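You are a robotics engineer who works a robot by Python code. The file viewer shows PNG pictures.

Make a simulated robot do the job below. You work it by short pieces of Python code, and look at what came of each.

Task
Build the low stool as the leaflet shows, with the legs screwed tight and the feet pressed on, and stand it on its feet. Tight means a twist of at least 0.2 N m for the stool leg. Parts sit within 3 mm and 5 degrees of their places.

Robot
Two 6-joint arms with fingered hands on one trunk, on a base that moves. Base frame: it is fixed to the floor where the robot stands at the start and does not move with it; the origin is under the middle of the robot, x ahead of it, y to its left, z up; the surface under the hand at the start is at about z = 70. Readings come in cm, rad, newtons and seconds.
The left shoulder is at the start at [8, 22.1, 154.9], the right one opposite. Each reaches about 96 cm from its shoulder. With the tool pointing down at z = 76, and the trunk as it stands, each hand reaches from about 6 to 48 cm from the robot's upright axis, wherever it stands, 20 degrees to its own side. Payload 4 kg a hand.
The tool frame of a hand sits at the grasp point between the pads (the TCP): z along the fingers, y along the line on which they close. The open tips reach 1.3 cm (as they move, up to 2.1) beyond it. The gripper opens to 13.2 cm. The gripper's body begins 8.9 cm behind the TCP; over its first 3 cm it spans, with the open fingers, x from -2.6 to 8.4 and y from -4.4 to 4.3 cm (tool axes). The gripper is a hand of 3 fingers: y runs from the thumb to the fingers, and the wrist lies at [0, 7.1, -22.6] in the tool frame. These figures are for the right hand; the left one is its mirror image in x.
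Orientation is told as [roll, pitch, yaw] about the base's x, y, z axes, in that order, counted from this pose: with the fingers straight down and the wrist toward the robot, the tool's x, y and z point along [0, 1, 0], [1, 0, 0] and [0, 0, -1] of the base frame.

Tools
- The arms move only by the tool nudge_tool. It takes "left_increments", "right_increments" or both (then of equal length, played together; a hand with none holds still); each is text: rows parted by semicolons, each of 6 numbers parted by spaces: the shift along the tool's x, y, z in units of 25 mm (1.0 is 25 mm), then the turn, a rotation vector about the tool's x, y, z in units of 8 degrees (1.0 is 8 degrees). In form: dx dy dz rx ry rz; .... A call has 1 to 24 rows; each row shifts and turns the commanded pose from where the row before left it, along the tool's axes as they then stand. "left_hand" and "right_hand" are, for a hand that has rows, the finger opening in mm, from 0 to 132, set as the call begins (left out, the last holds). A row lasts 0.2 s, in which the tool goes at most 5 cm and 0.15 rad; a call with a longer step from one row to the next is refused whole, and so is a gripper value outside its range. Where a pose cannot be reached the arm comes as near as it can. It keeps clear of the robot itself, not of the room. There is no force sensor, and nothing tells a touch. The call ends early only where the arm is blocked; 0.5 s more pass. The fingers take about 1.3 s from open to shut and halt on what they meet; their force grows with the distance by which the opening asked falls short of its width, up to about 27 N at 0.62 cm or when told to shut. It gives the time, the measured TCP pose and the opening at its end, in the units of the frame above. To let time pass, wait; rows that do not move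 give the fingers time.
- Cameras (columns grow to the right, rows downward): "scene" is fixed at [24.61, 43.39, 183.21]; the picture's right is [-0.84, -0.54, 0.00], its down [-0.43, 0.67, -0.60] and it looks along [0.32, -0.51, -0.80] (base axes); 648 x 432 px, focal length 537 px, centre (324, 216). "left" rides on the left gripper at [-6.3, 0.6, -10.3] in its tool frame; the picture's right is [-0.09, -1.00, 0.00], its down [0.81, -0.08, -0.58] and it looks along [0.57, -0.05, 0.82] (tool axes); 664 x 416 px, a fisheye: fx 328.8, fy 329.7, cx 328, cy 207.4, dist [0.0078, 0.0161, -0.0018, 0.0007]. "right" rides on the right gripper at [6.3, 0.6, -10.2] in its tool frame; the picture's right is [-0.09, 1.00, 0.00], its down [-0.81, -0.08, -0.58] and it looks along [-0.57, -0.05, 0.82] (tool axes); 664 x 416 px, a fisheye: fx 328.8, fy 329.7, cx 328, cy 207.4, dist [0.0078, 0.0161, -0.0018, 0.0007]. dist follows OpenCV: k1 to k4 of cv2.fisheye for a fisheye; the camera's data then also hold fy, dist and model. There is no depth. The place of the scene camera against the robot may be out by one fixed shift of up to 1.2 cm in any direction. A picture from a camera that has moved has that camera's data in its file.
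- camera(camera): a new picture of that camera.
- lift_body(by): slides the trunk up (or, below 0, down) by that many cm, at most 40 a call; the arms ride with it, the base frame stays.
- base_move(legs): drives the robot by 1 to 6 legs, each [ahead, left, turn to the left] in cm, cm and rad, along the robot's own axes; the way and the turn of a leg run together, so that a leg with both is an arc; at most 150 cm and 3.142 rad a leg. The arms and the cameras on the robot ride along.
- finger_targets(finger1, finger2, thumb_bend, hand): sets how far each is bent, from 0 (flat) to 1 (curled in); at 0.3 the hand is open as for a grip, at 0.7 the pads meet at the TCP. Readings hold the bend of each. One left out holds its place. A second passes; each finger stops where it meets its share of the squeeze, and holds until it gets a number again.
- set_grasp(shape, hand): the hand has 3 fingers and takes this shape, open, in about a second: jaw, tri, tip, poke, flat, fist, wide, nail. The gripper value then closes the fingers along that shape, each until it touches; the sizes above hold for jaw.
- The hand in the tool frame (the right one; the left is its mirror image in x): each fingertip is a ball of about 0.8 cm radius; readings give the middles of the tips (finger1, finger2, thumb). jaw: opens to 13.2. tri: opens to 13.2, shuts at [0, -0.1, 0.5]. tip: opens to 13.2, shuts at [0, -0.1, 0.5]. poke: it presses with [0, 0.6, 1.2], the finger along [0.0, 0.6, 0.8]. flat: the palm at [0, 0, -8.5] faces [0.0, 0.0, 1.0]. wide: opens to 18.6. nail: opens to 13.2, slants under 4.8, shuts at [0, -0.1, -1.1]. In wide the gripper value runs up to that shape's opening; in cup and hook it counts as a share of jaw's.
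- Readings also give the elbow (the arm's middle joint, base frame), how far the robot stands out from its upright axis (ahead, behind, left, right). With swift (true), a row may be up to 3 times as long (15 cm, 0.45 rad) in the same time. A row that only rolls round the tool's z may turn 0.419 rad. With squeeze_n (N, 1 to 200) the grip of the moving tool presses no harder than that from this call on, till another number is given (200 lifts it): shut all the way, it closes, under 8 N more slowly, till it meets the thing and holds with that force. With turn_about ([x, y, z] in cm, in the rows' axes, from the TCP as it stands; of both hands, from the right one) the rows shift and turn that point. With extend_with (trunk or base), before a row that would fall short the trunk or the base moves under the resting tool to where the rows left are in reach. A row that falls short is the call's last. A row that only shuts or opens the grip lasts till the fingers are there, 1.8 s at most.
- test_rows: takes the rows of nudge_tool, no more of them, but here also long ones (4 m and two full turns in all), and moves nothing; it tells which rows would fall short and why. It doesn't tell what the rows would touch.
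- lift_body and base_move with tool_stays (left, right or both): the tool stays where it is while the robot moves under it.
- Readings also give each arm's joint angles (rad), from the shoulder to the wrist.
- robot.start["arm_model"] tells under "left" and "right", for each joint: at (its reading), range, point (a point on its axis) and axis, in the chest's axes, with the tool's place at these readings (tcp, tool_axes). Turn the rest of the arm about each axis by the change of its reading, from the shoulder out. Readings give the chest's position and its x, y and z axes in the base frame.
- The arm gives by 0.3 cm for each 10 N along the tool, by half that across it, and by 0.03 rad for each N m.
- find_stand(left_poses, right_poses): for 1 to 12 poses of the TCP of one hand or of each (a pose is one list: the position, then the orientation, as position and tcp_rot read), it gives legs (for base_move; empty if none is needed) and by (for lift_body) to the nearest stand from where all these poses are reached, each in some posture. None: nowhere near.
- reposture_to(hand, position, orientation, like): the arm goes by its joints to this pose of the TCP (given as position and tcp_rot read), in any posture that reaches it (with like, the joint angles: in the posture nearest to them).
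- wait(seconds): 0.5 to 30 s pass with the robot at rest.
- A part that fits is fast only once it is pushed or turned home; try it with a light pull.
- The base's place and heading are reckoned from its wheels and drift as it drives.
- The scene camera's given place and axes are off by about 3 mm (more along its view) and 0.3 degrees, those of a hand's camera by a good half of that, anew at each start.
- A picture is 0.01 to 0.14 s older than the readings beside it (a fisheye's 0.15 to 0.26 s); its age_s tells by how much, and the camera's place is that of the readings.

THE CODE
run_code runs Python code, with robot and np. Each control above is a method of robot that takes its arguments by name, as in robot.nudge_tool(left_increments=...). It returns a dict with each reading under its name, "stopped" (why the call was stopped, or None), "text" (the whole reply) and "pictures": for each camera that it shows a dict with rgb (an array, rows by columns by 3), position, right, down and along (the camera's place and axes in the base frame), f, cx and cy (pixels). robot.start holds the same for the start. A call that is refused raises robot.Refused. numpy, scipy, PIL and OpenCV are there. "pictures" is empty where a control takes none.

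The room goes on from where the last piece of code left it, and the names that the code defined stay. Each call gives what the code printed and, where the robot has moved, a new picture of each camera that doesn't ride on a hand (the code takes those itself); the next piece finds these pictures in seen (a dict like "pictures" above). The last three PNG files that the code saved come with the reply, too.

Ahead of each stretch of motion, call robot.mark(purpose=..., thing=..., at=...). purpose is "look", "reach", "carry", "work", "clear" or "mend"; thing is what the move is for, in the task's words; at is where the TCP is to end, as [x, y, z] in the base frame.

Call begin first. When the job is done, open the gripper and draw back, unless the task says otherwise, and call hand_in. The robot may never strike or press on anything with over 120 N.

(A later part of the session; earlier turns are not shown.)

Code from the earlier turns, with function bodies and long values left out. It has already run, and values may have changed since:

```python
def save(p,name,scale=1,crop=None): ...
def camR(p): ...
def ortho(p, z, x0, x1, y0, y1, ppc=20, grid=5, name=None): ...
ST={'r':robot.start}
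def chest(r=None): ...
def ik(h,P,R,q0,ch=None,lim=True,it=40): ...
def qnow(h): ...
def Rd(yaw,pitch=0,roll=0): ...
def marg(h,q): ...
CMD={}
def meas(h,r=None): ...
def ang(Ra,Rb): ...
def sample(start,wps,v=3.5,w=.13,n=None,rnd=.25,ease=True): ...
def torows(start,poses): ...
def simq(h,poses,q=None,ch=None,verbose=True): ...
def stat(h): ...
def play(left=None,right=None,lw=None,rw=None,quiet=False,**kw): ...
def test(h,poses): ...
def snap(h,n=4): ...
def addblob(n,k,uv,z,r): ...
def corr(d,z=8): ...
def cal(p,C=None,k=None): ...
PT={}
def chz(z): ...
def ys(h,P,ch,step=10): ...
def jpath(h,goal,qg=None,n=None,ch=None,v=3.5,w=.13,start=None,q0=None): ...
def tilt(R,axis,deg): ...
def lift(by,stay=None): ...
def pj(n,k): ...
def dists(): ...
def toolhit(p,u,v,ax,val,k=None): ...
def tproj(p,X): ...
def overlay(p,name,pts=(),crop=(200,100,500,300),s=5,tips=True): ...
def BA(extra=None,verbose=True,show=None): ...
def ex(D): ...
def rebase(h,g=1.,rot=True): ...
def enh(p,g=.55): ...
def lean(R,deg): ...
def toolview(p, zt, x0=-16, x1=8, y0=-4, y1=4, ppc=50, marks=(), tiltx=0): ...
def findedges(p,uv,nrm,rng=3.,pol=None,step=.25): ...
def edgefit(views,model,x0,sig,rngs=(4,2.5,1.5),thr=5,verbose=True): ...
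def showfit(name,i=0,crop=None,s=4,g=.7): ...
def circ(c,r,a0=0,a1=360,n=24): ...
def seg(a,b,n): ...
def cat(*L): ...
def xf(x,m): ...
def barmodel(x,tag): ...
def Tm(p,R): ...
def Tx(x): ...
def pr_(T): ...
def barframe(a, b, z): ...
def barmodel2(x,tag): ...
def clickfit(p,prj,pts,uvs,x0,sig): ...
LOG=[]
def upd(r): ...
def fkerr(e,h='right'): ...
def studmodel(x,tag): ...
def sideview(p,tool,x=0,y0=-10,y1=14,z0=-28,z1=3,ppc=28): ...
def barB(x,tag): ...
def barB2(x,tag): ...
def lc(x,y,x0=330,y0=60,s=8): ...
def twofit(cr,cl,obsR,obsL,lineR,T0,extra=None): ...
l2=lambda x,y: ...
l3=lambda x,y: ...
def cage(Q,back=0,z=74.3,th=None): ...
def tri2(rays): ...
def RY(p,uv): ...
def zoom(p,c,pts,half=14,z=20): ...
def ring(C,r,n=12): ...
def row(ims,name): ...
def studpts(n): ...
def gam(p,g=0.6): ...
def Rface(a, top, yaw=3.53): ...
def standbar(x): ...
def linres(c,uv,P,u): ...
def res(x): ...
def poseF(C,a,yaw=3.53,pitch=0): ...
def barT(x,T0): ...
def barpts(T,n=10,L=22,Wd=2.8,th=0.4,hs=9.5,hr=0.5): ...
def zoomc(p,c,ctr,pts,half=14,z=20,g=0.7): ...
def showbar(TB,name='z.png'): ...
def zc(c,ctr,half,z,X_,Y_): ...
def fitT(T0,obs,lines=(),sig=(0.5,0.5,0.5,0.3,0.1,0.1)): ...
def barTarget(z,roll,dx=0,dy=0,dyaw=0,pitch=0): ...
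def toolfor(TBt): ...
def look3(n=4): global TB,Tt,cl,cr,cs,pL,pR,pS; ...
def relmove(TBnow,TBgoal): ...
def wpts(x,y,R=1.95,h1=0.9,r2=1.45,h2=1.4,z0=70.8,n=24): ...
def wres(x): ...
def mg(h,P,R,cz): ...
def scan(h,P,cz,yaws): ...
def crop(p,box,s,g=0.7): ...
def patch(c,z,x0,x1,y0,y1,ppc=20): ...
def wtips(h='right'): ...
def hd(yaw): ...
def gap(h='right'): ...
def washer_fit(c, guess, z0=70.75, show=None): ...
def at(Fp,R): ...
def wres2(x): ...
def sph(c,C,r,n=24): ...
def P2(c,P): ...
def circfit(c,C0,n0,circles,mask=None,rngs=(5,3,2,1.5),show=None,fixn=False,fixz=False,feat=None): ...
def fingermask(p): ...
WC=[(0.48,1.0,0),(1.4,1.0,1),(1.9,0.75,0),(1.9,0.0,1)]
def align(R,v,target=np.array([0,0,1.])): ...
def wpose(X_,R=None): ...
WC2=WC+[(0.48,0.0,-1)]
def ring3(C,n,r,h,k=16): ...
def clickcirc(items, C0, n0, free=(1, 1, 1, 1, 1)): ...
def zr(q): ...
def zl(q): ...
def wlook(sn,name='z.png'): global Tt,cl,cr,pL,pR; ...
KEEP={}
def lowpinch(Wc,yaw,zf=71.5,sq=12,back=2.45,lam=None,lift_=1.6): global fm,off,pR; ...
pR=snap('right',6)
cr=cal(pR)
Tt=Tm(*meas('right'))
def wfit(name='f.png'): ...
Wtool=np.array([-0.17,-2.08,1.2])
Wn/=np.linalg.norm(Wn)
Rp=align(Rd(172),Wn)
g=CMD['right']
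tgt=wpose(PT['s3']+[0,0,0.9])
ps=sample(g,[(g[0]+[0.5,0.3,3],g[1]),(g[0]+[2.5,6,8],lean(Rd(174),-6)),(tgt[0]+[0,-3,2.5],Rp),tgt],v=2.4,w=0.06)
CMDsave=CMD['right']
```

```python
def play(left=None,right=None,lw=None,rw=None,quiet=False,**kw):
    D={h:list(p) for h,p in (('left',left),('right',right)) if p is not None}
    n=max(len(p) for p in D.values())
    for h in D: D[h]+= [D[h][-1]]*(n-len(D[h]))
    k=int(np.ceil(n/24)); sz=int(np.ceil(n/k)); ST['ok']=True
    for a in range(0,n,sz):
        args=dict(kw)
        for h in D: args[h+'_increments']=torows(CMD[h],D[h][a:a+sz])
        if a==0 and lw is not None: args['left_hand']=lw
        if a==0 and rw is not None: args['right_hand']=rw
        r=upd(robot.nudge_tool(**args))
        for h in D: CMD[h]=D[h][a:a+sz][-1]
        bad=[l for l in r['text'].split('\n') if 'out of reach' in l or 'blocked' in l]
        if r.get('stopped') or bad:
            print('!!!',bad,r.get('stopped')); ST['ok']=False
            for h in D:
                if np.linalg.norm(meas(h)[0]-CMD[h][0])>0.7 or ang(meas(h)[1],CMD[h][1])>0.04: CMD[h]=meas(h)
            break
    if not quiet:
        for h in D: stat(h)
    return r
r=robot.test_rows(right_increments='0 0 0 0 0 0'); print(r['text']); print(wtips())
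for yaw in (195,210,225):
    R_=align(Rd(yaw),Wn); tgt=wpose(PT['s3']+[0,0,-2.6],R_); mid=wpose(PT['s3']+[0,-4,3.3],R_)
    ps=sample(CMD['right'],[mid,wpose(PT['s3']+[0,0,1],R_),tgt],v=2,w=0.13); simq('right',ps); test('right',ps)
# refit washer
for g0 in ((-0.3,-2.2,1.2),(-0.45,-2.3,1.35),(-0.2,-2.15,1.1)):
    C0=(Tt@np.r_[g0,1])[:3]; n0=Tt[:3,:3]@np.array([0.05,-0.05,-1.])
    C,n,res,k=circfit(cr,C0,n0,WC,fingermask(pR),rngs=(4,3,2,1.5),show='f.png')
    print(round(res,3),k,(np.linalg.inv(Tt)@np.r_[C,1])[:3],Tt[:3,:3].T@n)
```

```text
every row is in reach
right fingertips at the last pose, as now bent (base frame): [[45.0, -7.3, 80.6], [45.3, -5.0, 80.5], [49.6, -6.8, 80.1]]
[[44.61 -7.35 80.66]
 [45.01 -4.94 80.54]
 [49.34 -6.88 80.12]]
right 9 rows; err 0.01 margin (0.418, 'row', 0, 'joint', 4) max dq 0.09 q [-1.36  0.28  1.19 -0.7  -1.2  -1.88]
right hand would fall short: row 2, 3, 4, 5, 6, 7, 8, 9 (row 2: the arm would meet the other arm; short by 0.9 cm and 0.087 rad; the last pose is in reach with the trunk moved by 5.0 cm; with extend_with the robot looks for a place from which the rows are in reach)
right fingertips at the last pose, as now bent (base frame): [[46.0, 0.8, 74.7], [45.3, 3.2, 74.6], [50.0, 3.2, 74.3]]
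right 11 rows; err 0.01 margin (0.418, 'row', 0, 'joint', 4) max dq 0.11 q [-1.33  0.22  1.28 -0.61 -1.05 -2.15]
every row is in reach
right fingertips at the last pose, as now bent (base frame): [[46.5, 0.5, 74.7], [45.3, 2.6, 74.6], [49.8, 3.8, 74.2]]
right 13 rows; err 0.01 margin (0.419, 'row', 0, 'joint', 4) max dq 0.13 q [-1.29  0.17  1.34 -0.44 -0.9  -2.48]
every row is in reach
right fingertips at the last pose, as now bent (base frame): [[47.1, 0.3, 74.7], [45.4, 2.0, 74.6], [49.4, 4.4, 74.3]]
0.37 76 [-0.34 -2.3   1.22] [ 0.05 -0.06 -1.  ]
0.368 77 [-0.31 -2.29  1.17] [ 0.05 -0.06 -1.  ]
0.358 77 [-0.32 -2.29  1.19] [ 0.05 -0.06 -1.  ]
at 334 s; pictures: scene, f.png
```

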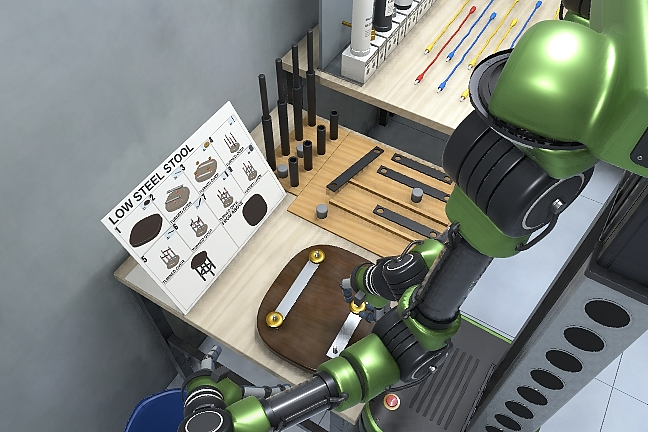

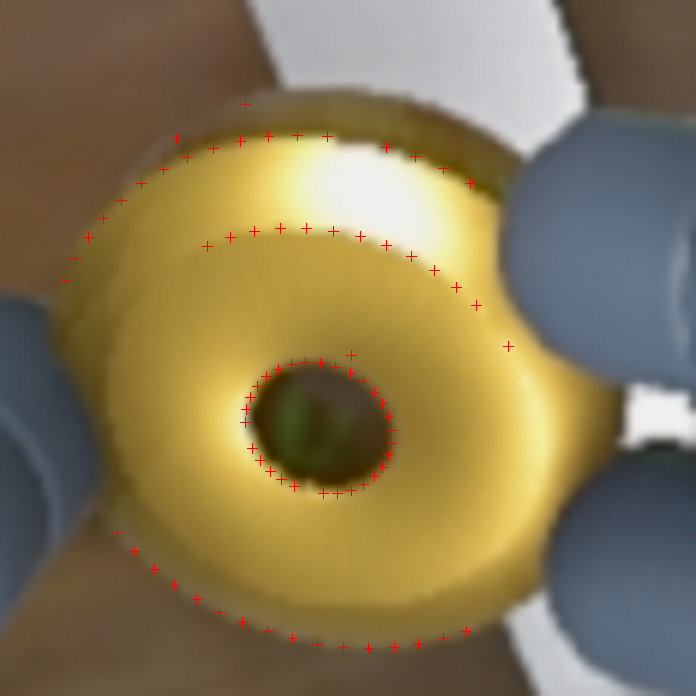

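```python
CMD['right']=(meas('right')[0]+[0.33,0.02,-0.03],CMD['right'][1])
Wtool=np.array([-0.32,-2.29,1.2]); Wn=np.array([0.05,-0.06,-1.]); Wn/=np.linalg.norm(Wn)
Rp=align(Rd(213),Wn)
tgt=wpose(PT['s3']+[0,0,0.8])
ps=sample(CMD['right'],[wpose(PT['s3']+[0,-4,3.0],Rp),tgt],v=1.6,w=0.11)
robot.mark(purpose='carry',thing='washer',at=list(map(float,tgt[0])))
play(right=ps+[ps[-1]]*3)
wlook('s3'); print(gap())
def wfit(name='f.png',circ=WC):
    C0=(Tt@np.r_[Wtool,1])[:3]; n0=Tt[:3,:3]@Wn
    C,n,res,k=circfit(cr,C0,n0,circ,fingermask(pR),rngs=(5,3,2,1.5),show=name)
    print('fit',round(res,3),k,(np.linalg.inv(Tt)@np.r_[C,1])[:3],Tt[:3,:3].T@n,'world',C,n)
    return (np.linalg.inv(Tt)@np.r_[C,1])[:3],Tt[:3,:3].T@n
wf=wfit()
```

```text
!!! ['right hand out of reach, approached as far as the arm can: row 10 (row 10: the arm would meet the other arm; short by 0.4 cm and 0.0 rad)'] None
right t=336.8 [45.42  0.34 78.46] [   2.81    4.24 -146.56] w 3.21 | meas-cmd [0. 0. 0.] [0. 0. 0.] chest [19.97, -24.17, 138.98]
washer - stud [ 0.11 -0.66  1.43]
4.612464092001151
fit 0.485 46 [-0.4  -2.36  1.02] [ 0.32  0.22 -0.92] world [47.25  1.97 77.6 ] [-0.09 -0.39  0.92]
at 337 s; pictures: scene, z.png, r.png, f.png
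```

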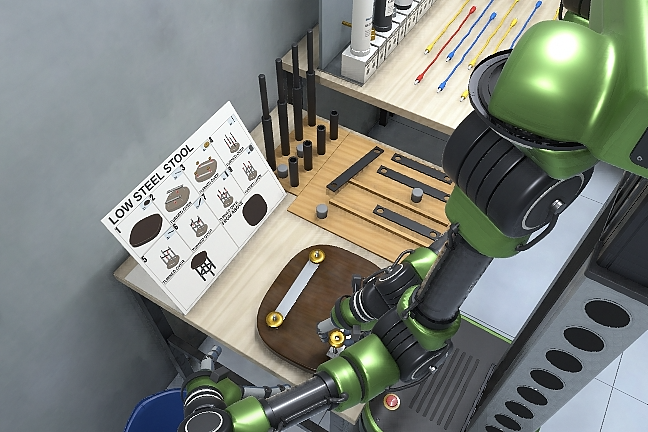

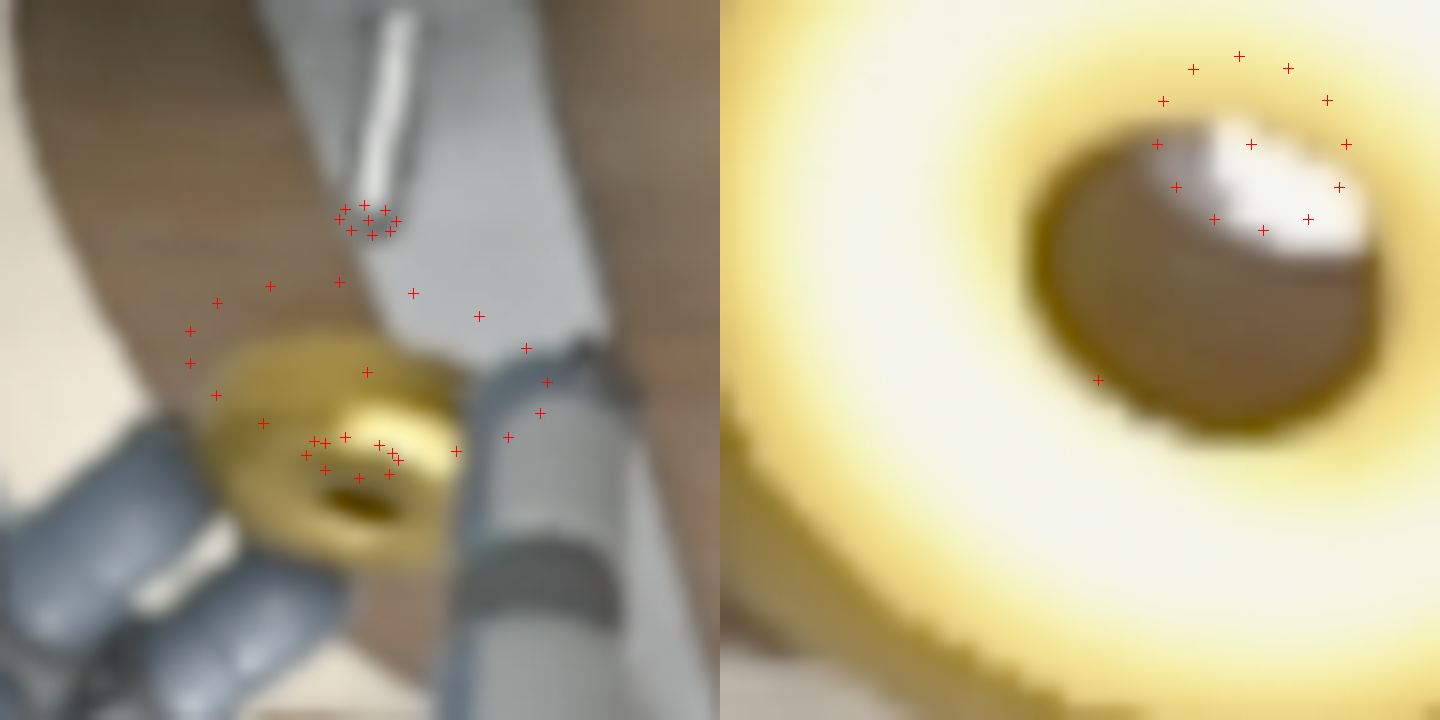

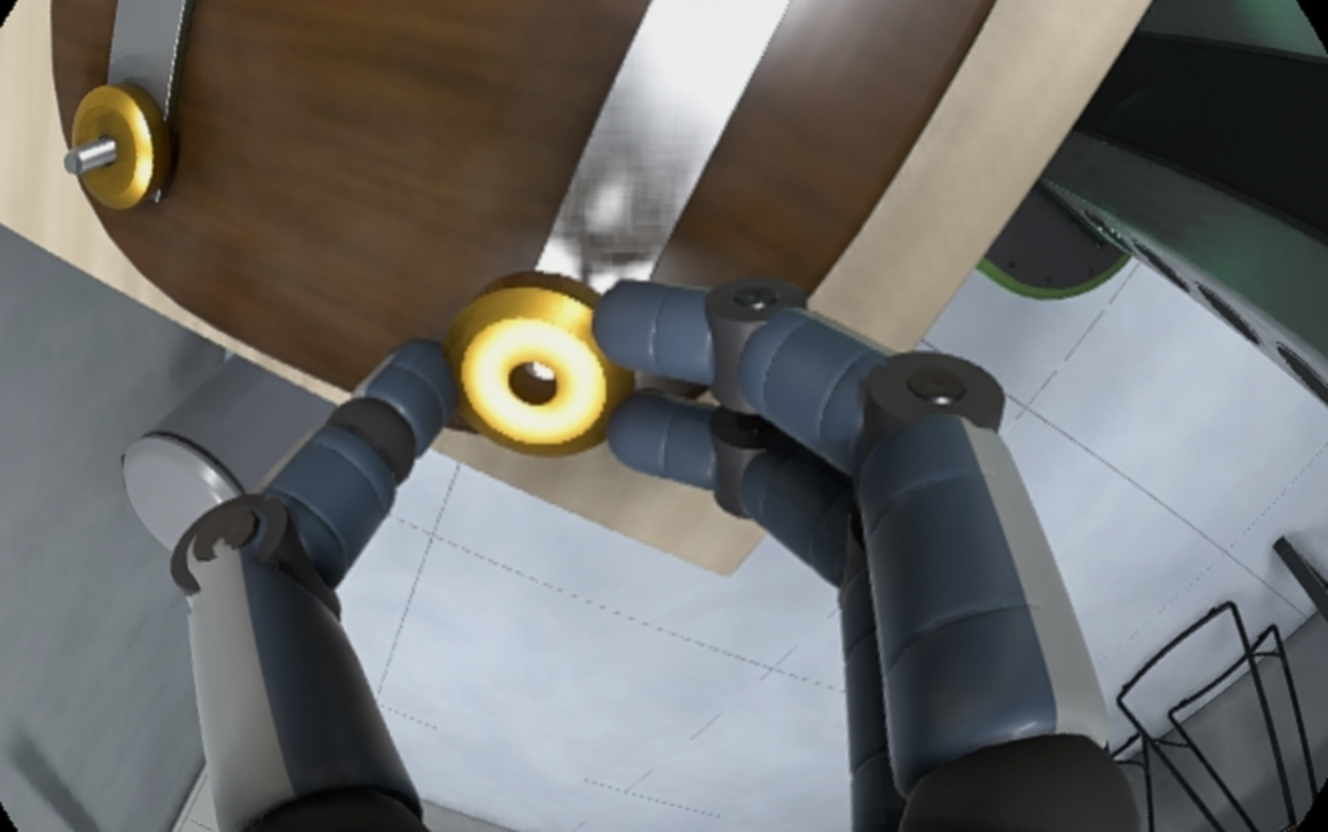

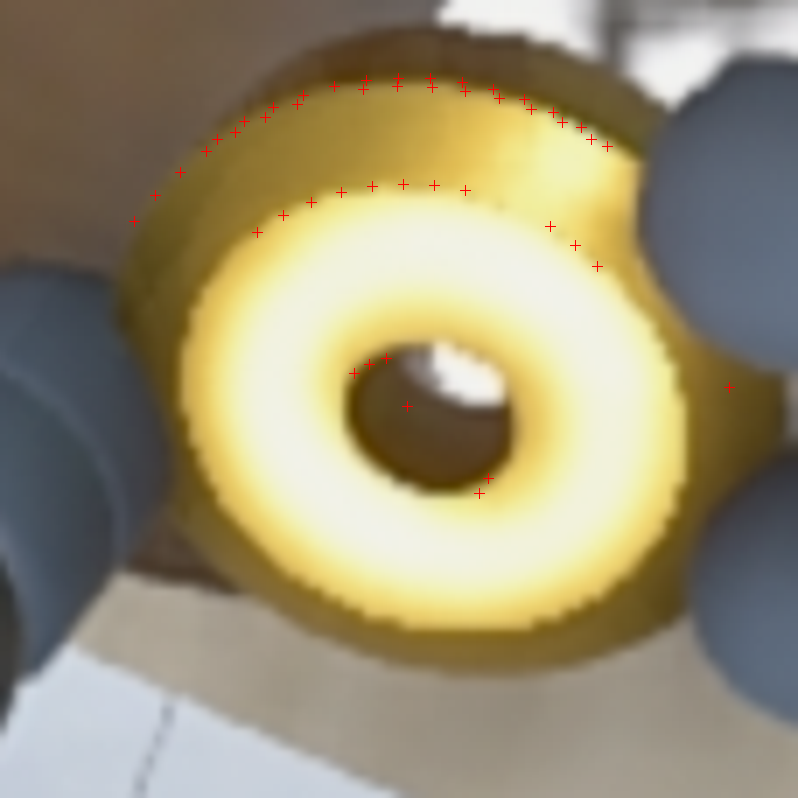

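```python
k=KEEP['w4hover']; 
def Tcam(p): return Tm(np.array(p['position'],float),camR(p).T)
TCT={'right':np.linalg.inv(Tm(*k['tool']))@Tcam(k)}
print(TCT['right'])
Tn=Tcam(pR)@np.linalg.inv(TCT['right']); print(Tn[:3,3],meas('right')[0],np.degrees(ang(Tn[:3,:3],meas('right')[1])))
r=robot.test_rows(right_increments='0 0 0 0 0 0'); print(r['text'])
print([(Tm(Tn[:3,3],Rp)@np.r_[t,1])[:3] for t in ST['r']['right_fingertips']])
c,C=chest()
for d in ((0,0,0),(0,6,0),(-3,8,0),(-5,10,0),(-8,12,2)):
    P=CMD['left'][0]+d; q,e=ik('left',P,CMD['left'][1],qnow('left'),None,lim=False); print(d,q,e,marg('left',q).min())
```

```text
[[ -0.09  -0.81  -0.57   6.34]
 [  1.    -0.08  -0.05   0.55]
 [ -0.    -0.58   0.82 -10.18]
 [  0.     0.     0.     1.  ]]
[45.25  0.17 78.38] [45.42  0.34 78.46] 0.19472631127608875
every row is in reach
right fingertips at the last pose, as now bent (base frame): [[46.1, -0.6, 78.5], [44.7, 1.4, 78.4], [49.2, 2.9, 78.2]]
[array([45.97, -0.71, 78.64]), array([44.7 ,  1.38, 78.46]), array([49.27,  2.72, 78.17])]
(0, 0, 0) [ 1.07  0.12  1.7   1.   -1.85  2.63] 1.807484201635228e-05 0.1576872308230941
(0, 6, 0) [ 1.13  0.26  1.51  0.99 -1.87  2.56] 0.004625529185239098 0.13263939877091913
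(-3, 8, 0) [ 1.21  0.28  1.48  0.99 -1.93  2.51] 3.129008191819073e-05 0.07592072283987306
(-5, 10, 0) [ 1.26  0.31  1.44  0.98 -1.97  2.47] 0.00010287553989793134 0.04097342819365446
(-8, 12, 2) [ 1.33  0.35  1.44  1.   -2.05  2.46] 0.00034282474630012314 -0.03830476683428419
at 337 s; pictures: scene
```

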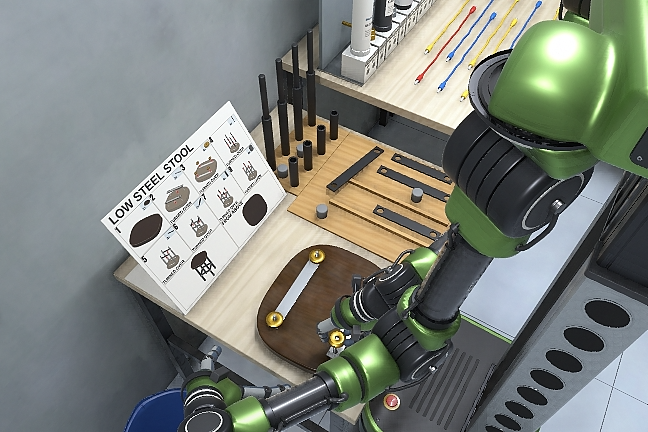

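```python
CMD['right']=(np.array([45.3,0.25,78.36]),Rp)
Wtool=np.array([-0.17,-2.08,1.15])
tgt=wpose(PT['s3']+[0,0,0.5])
psl=sample(CMD['left'],[(CMD['left'][0]+[0,6,0],CMD['left'][1])],v=2.5)
ps=[CMD['right']]+sample(CMD['right'],[tgt],n=4)
play(left=psl,right=ps+[ps[-1]]*3)
wlook('s3'); print(gap())
```

```text
left t=339.0 [54.59 26.01 89.82] [ 42.06   0.23 179.91] w 13.18 | meas-cmd [-0.41  0.01 -0.18] [-0.06 -0.23 -0.09] chest [19.98, -24.16, 138.98]
right t=339.0 [45.24  1.29 77.37] [   2.81    4.24 -146.56] w 3.21 | meas-cmd [-0.17  0.03 -0.15] [ 0.49 -0.65  0.36] chest [19.98, -24.16, 138.98]
washer - stud [-0.17  0.05  0.39]
4.612464092001151
at 339 s; pictures: scene, z.png, r.png
```

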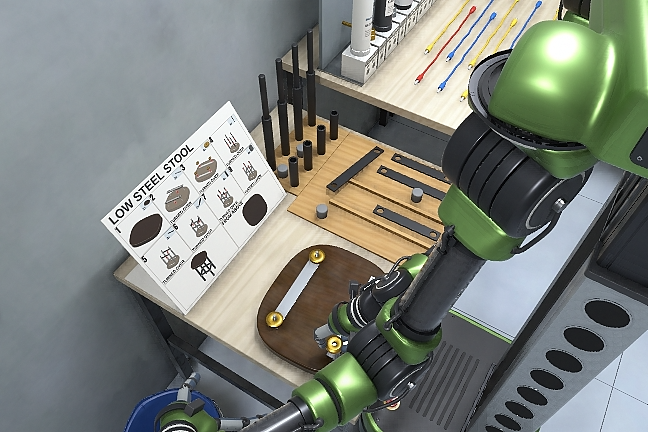

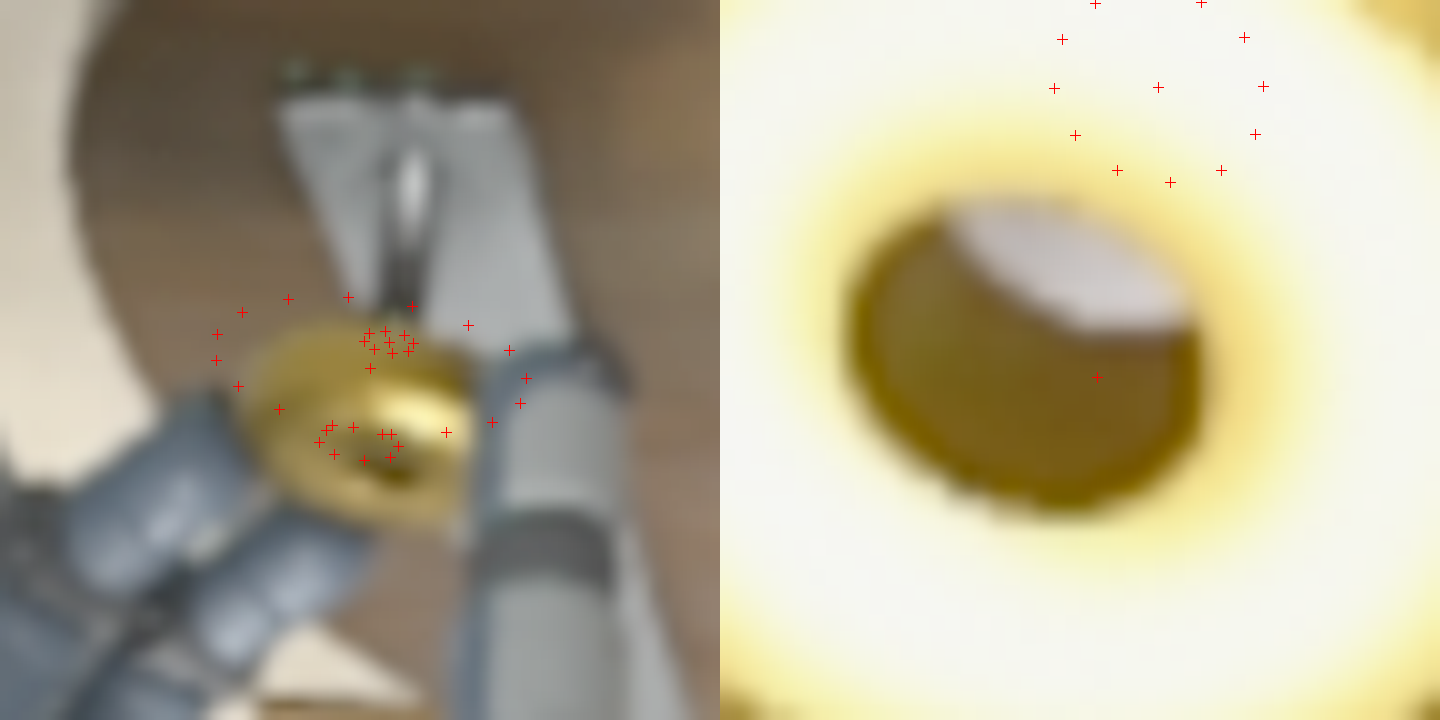

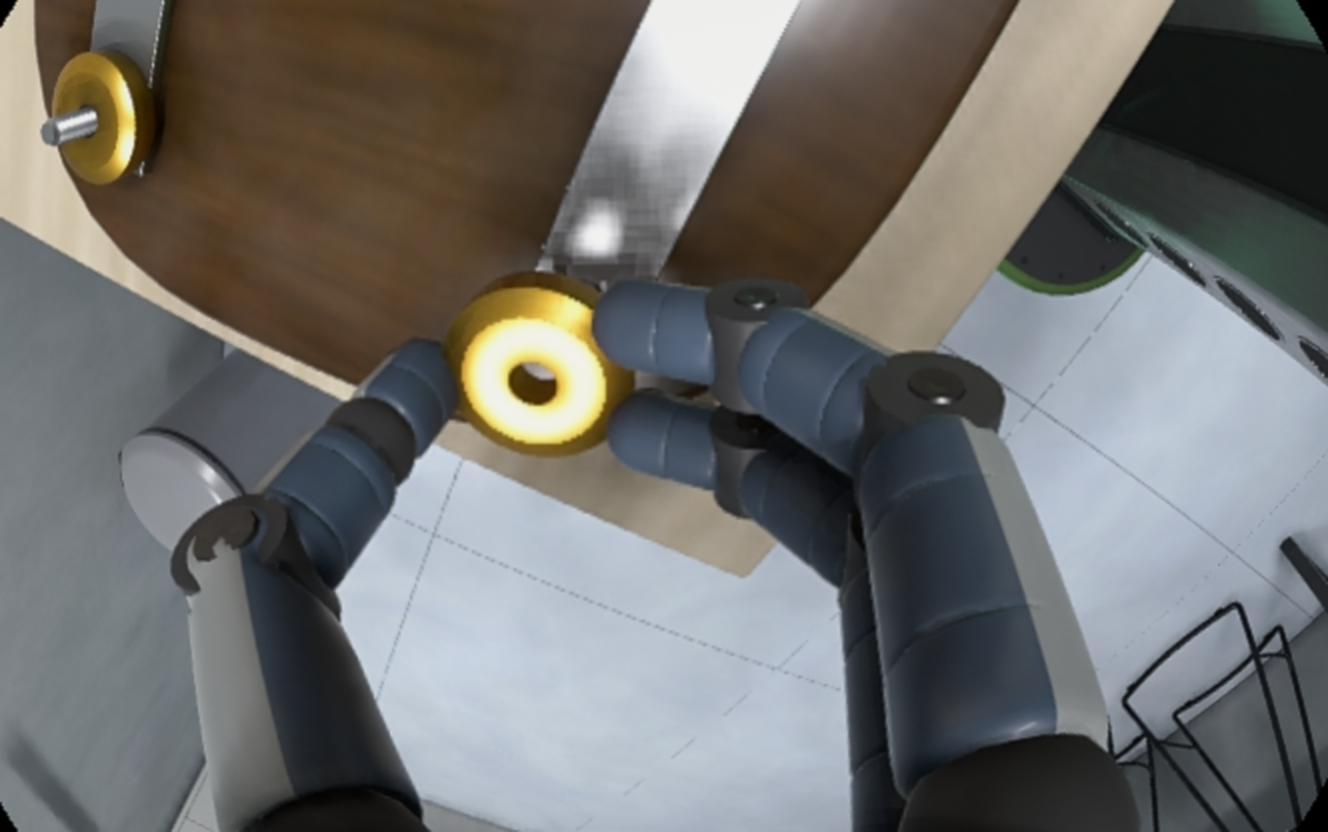

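```python
pS=snap('scene',16); cs=cal(pS)
Cw=PT['s3']+[0,0,0.55]
C,n,res,k=circfit(cs,Cw,np.array([0,0,1.]),[(0.48,1.0,0),(1.9,0.75,-1),(1.9,0,1)],None,rngs=(1.5,1.2,1),fixn=True,fixz=True,show='f.png'); print(C-PT['s3'],res,k)
C4,n,res,k=circfit(cs,PT['s4']*[1,1,0]+[0,0,73.4],np.array([0,0,1.]),[(1.9,0.75,-1),(1.9,0,1)],None,rngs=(1.5,1.2,1),fixn=True,fixz=True); print(C4-PT['s4'],res,k)
row([zoom(gam(pS,1),cs,[Cw+[0,0,1]],14,25),zoom(gam(pS,1),cs,[PT['s4']],14,25)],'z.png')
```

```text
[0.16 0.   0.55] 0.2696493143178929 57
[ 0.07 -0.03 -2.57] 0.17504665423170068 24
at 339 s; pictures: f.png, z.png
```

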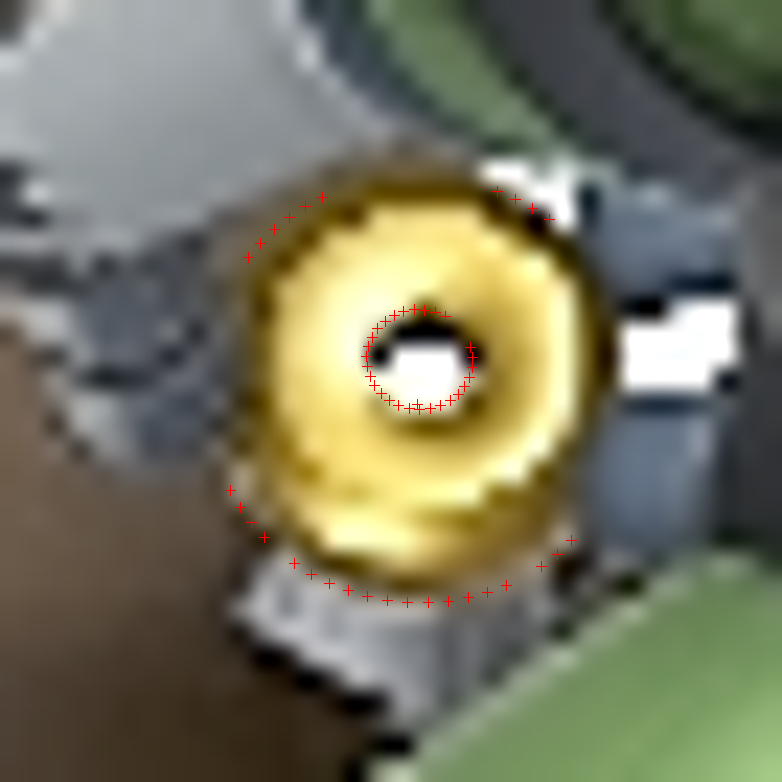

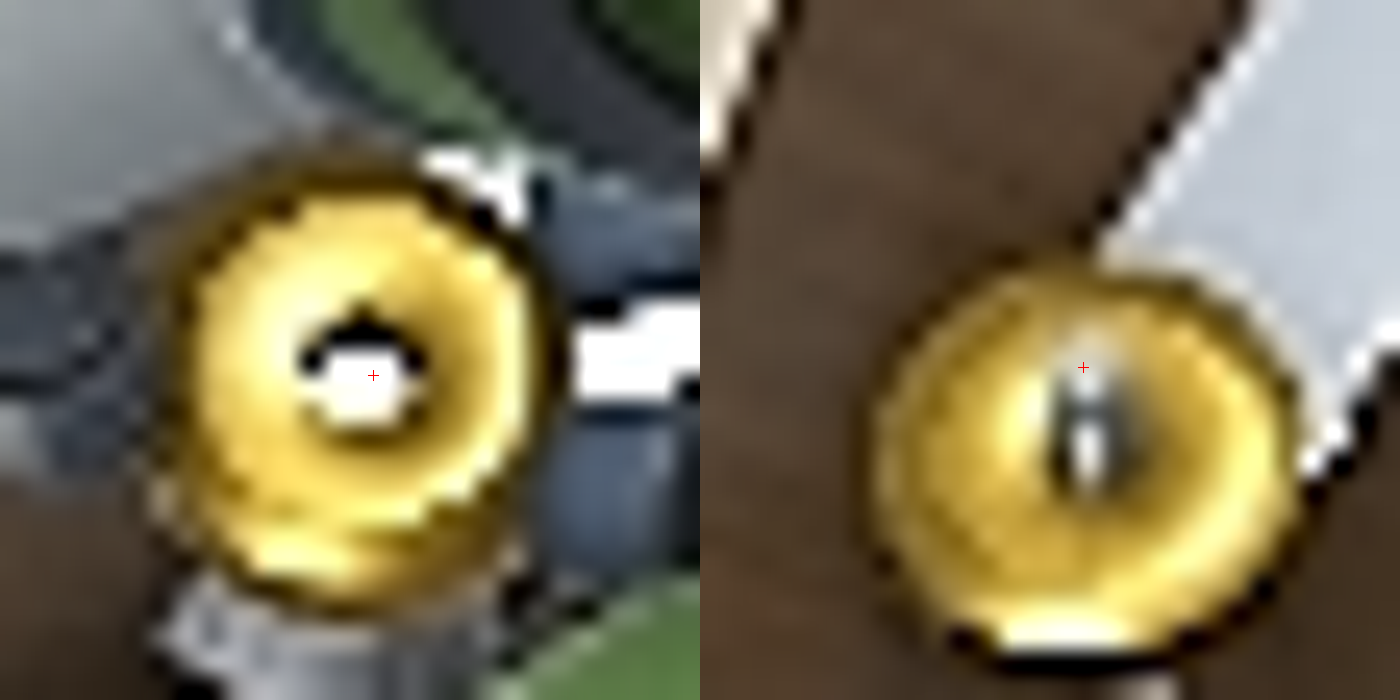

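```python
g=CMD['right']
ps=sample(g,[(g[0]+[-0.07,-0.02,-0.5],g[1])],n=2)
play(right=ps+[ps[-1]]*2)
wlook('s3')
```

```text
right t=340.1 [45.22  1.29 76.85] [   2.81    4.24 -146.56] w 3.21 | meas-cmd [-0.12  0.05 -0.17] [ 0.49 -0.65  0.36] chest [19.98, -24.16, 138.98]
washer - stud [-0.19  0.05 -0.13]
at 340 s; pictures: scene, z.png, r.png
```

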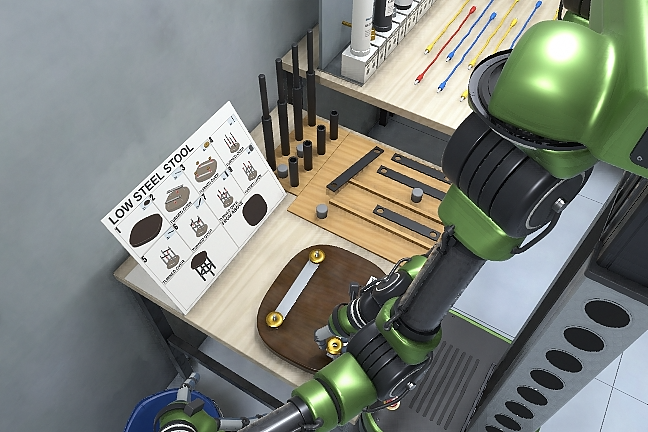

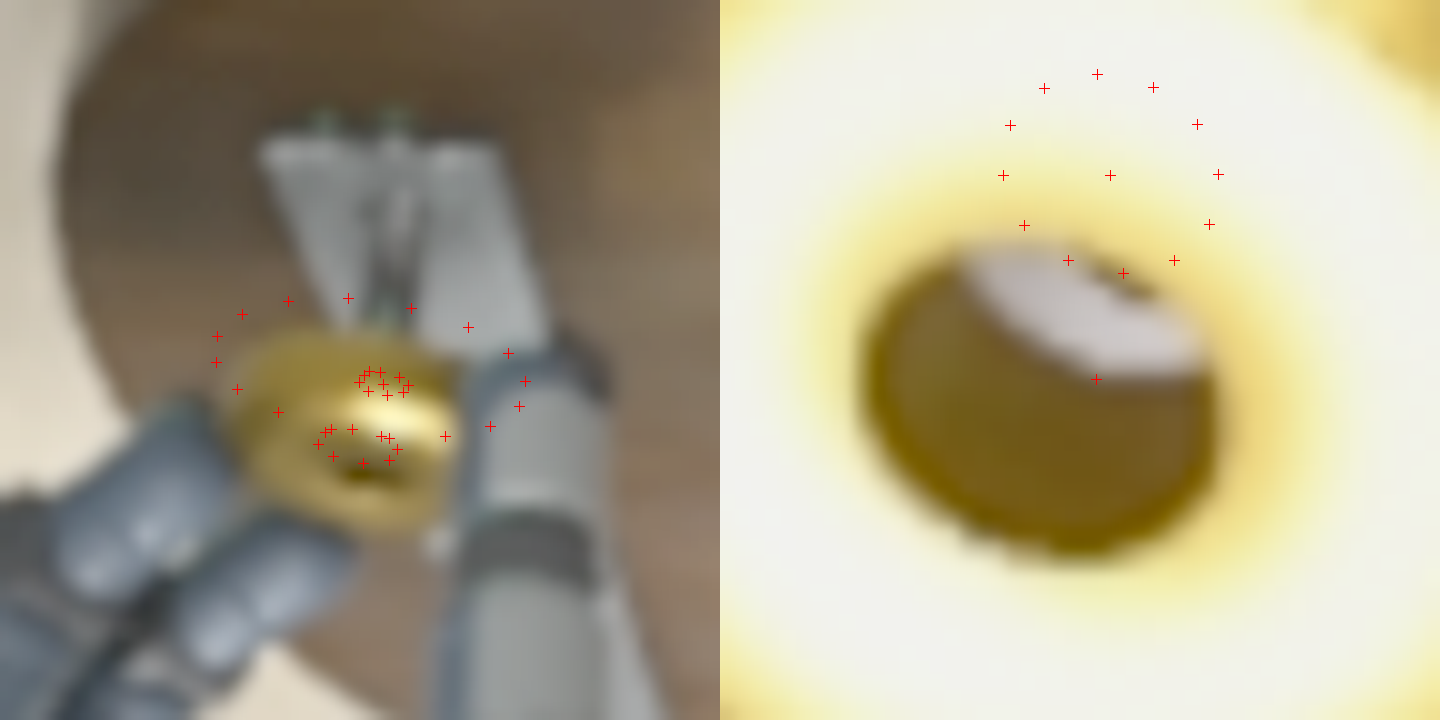

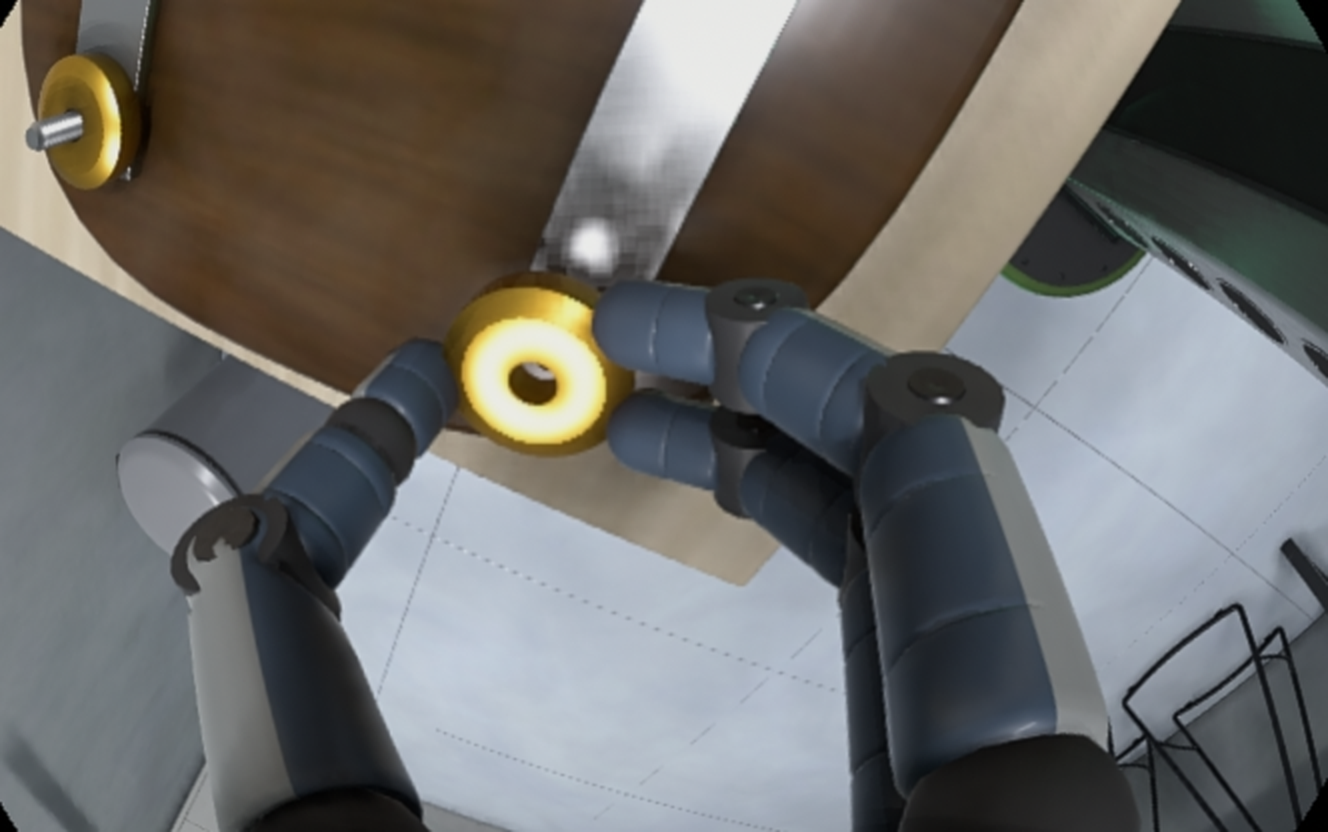

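```python
g=CMD['right']
ps=sample(g,[(g[0]+[0,0,-0.9],g[1])],v=0.3)
play(right=ps+[ps[-1]]*2)
wlook('s3'); print(gap())
```

```text
right t=341.5 [45.31  1.31 76.14] [   2.92    4.18 -146.62] w 3.13 | meas-cmd [-0.03  0.07  0.02] [ 0.36 -0.66  0.29] chest [19.98, -24.15, 138.97]
washer - stud [-0.09  0.07 -0.85]
4.4654926939812585
at 342 s; pictures: scene, z.png, r.png
```

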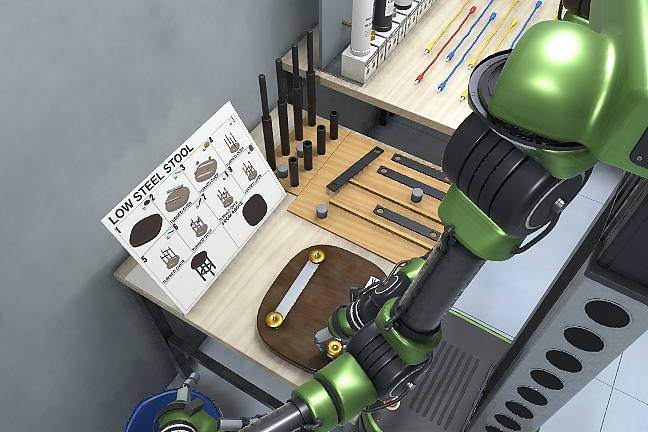

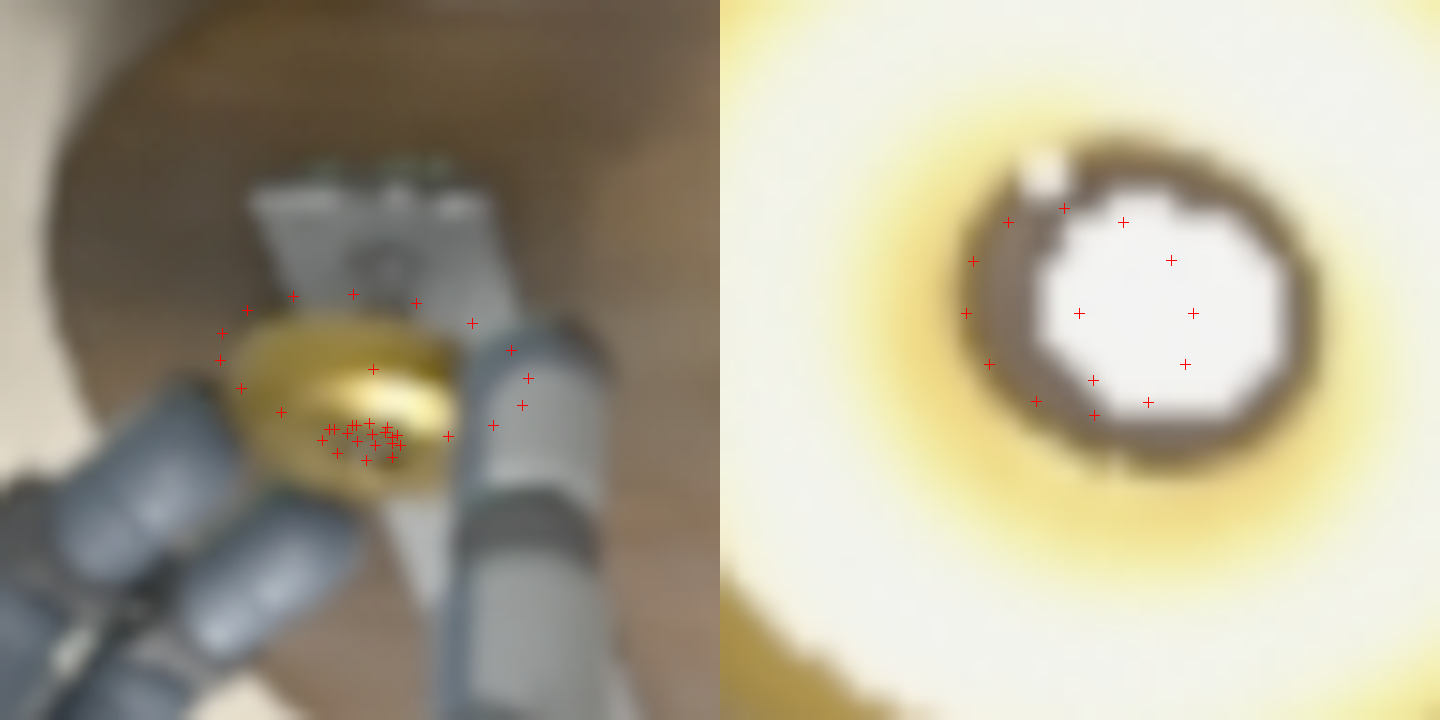

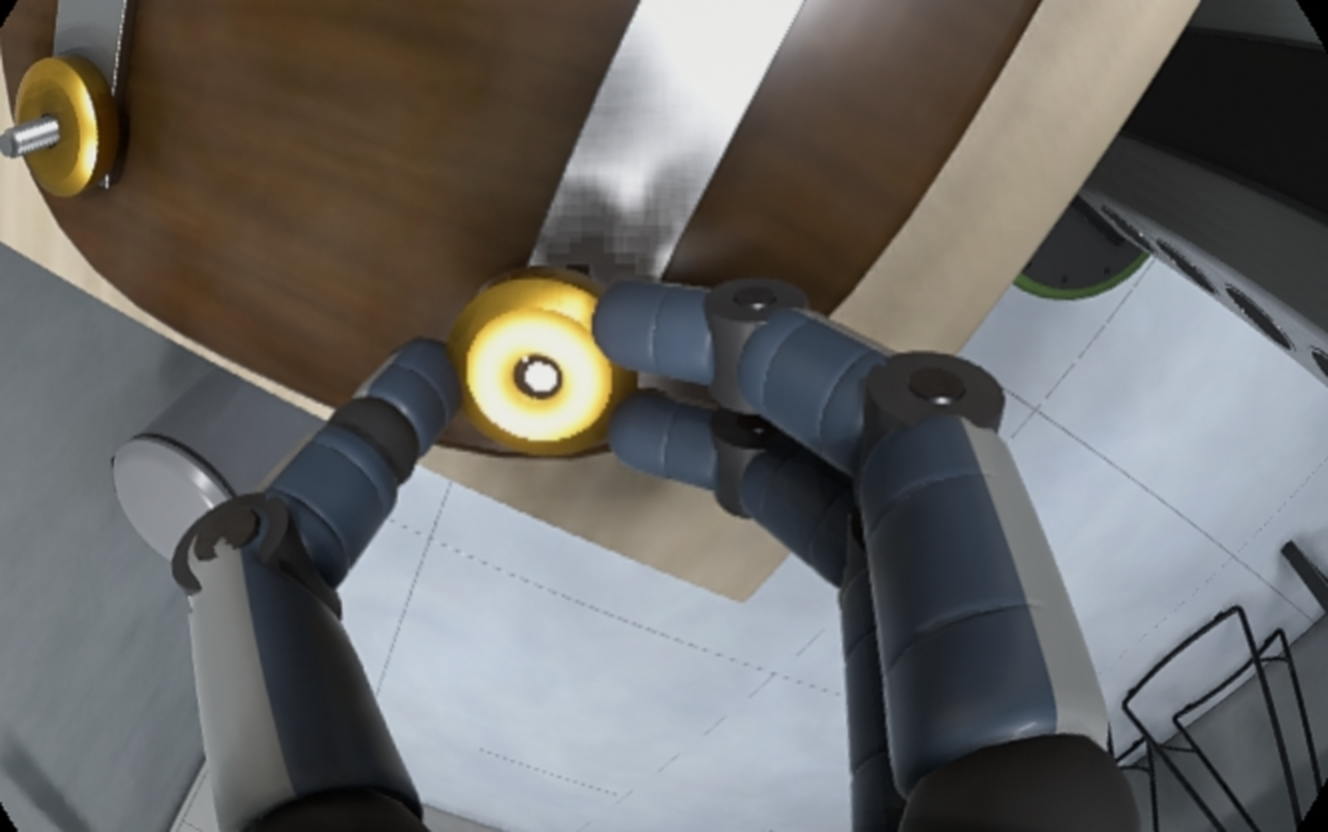

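```python
g=CMD['right']
ps=sample(g,[(g[0]+[0.0,0,-1.25],g[1])],v=0.45)
play(right=ps+[ps[-1]])
robot.mark(purpose='clear',thing='washer',at=[45,1,80])
upd(robot.finger_targets(finger1=0.768,finger2=0.768,thumb_bend=0.39,hand='right'))
pR=snap('right',3); save(pR,'r.png',2); stat('right'); print(ST['r']['right_fingertips'])
g=CMD['right']
W2=np.array([43.3,-56.5]); yw=124
tips=np.array(ST['r']['right_fingertips']); fm=(tips[0]+tips[1])/2; fm[0]=0; off=np.zeros(3)
Rg=lean(Rd(yw),-8.5)
F0=np.r_[W2,0]+2.5*hd(yw)
hov=at(F0+[0,0,75.0],Rg)
p1=(g[0]+0.4*hd(213)+[0,0,0.3],g[1]); p2=(g[0]+0.6*hd(213)+[0,-1,5.5],g[1])
ps=sample(g,[p1],n=1)+sample(p1,[p2,(np.array([46,-14,81]),lean(Rd(185),-6)),(np.array([45,-40,80]),lean(Rd(135),-8)),(hov[0]+[0,1,3.5],Rg),hov],v=4,w=0.13)
simq('right',ps); test('right',ps); print(len(ps),hov[0])
```

```text
right t=342.7 [45.49  1.23 74.92] [   2.81    4.13 -146.51] w 3.12 | meas-cmd [ 0.15 -0.01  0.05] [ 0.43 -0.55  0.41] chest [19.94, -24.15, 138.98]
right t=344.2 [45.31  1.23 74.81] [   2.86    4.07 -146.51] w 4.2 | meas-cmd [-0.03 -0.01 -0.06] [ 0.35 -0.54  0.41] chest [19.93, -24.17, 138.97]
[[1.14, -0.18, -0.21], [-1.14, -0.33, -0.07], [-0.07, -5.82, 0.49]]
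right 19 rows; err 0.01 margin (0.342, 'row', 12, 'joint', 4) max dq 0.27 q [-0.06 -0.76  2.05 -0.88 -0.99 -1.7 ]
every row is in reach
right fingertips at the last pose, as now bent (base frame): [[41.2, -55.0, 74.7], [43.3, -53.8, 74.7], [45.4, -59.0, 74.9]]
19 [ 41.77 -54.24  74.82]
at 344 s; pictures: scene, r.png
```

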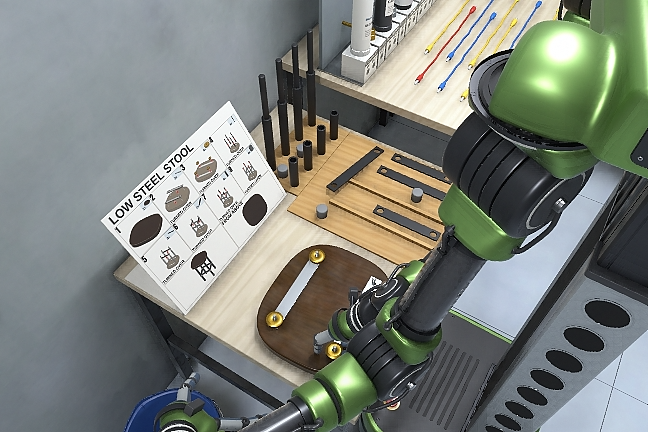

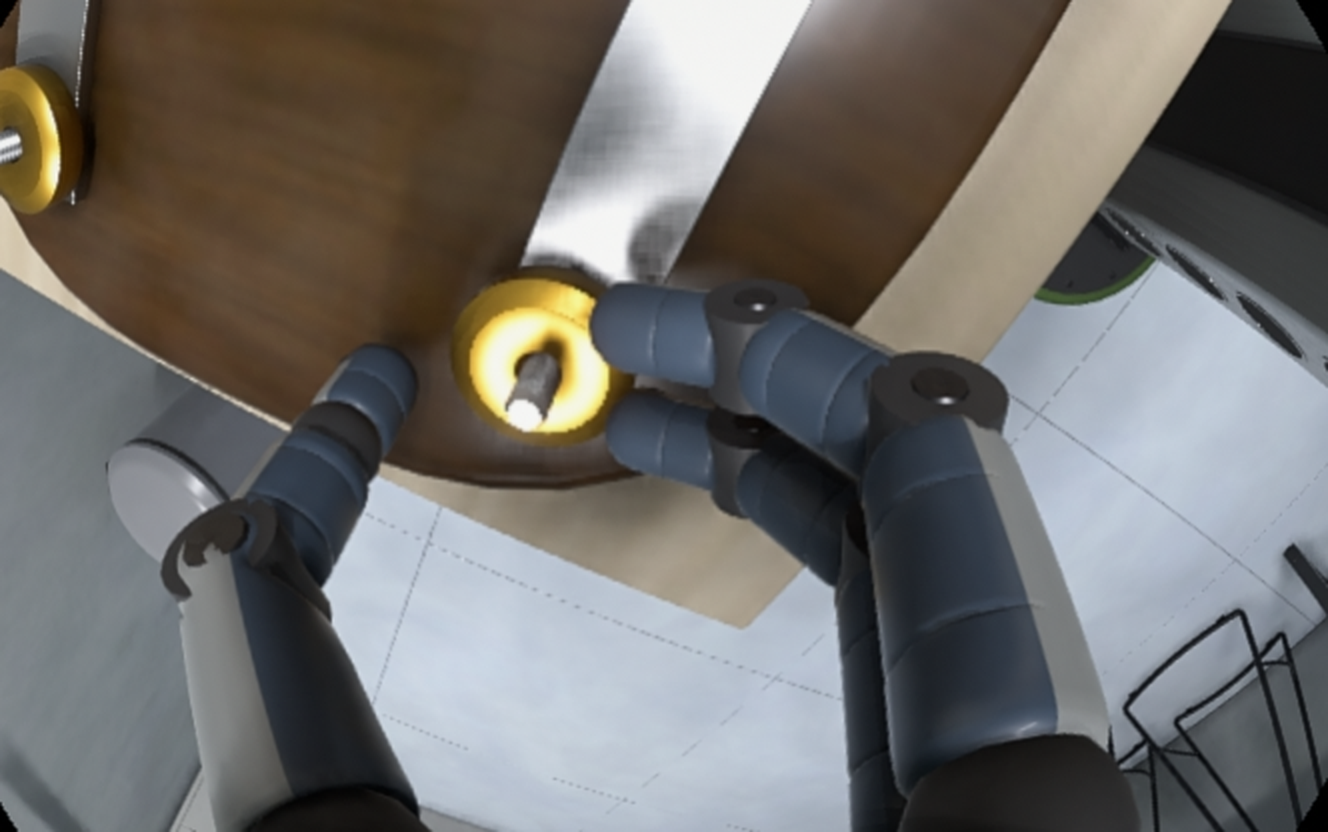

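```python
robot.mark(purpose='reach',thing='washer',at=[41.8,-54.2,71.3])
play(right=ps+[ps[-1]]*3)
pR=snap('right',5); cr=cal(pR); save(pR,'r.png',2)
print(ST['r']['right_fingertips'],wtips())
print(washer_fit(cr,W2))
ortho(cr,71.35,37,52,-63,-49,ppc=50,grid=1,name='o.png');
```

```text
right t=348.7 [ 42.07 -54.4   74.52] [ -0.97   8.54 124.22] w 4.45 | meas-cmd [ 0.3  -0.16 -0.3 ] [ 0.51 -0.82  0.36] chest [19.95, -24.33, 138.99]
[[1.14, -0.18, -0.21], [-1.24, -0.15, -0.26], [0.04, -5.92, 0.37]] [[ 41.21 -55.17  74.74]
 [ 43.15 -53.79  74.82]
 [ 45.37 -59.31  75.03]]
(array([ 43.18, -56.36]), 0.6479250192642212)
at 349 s; pictures: scene, r.png, o.png
```

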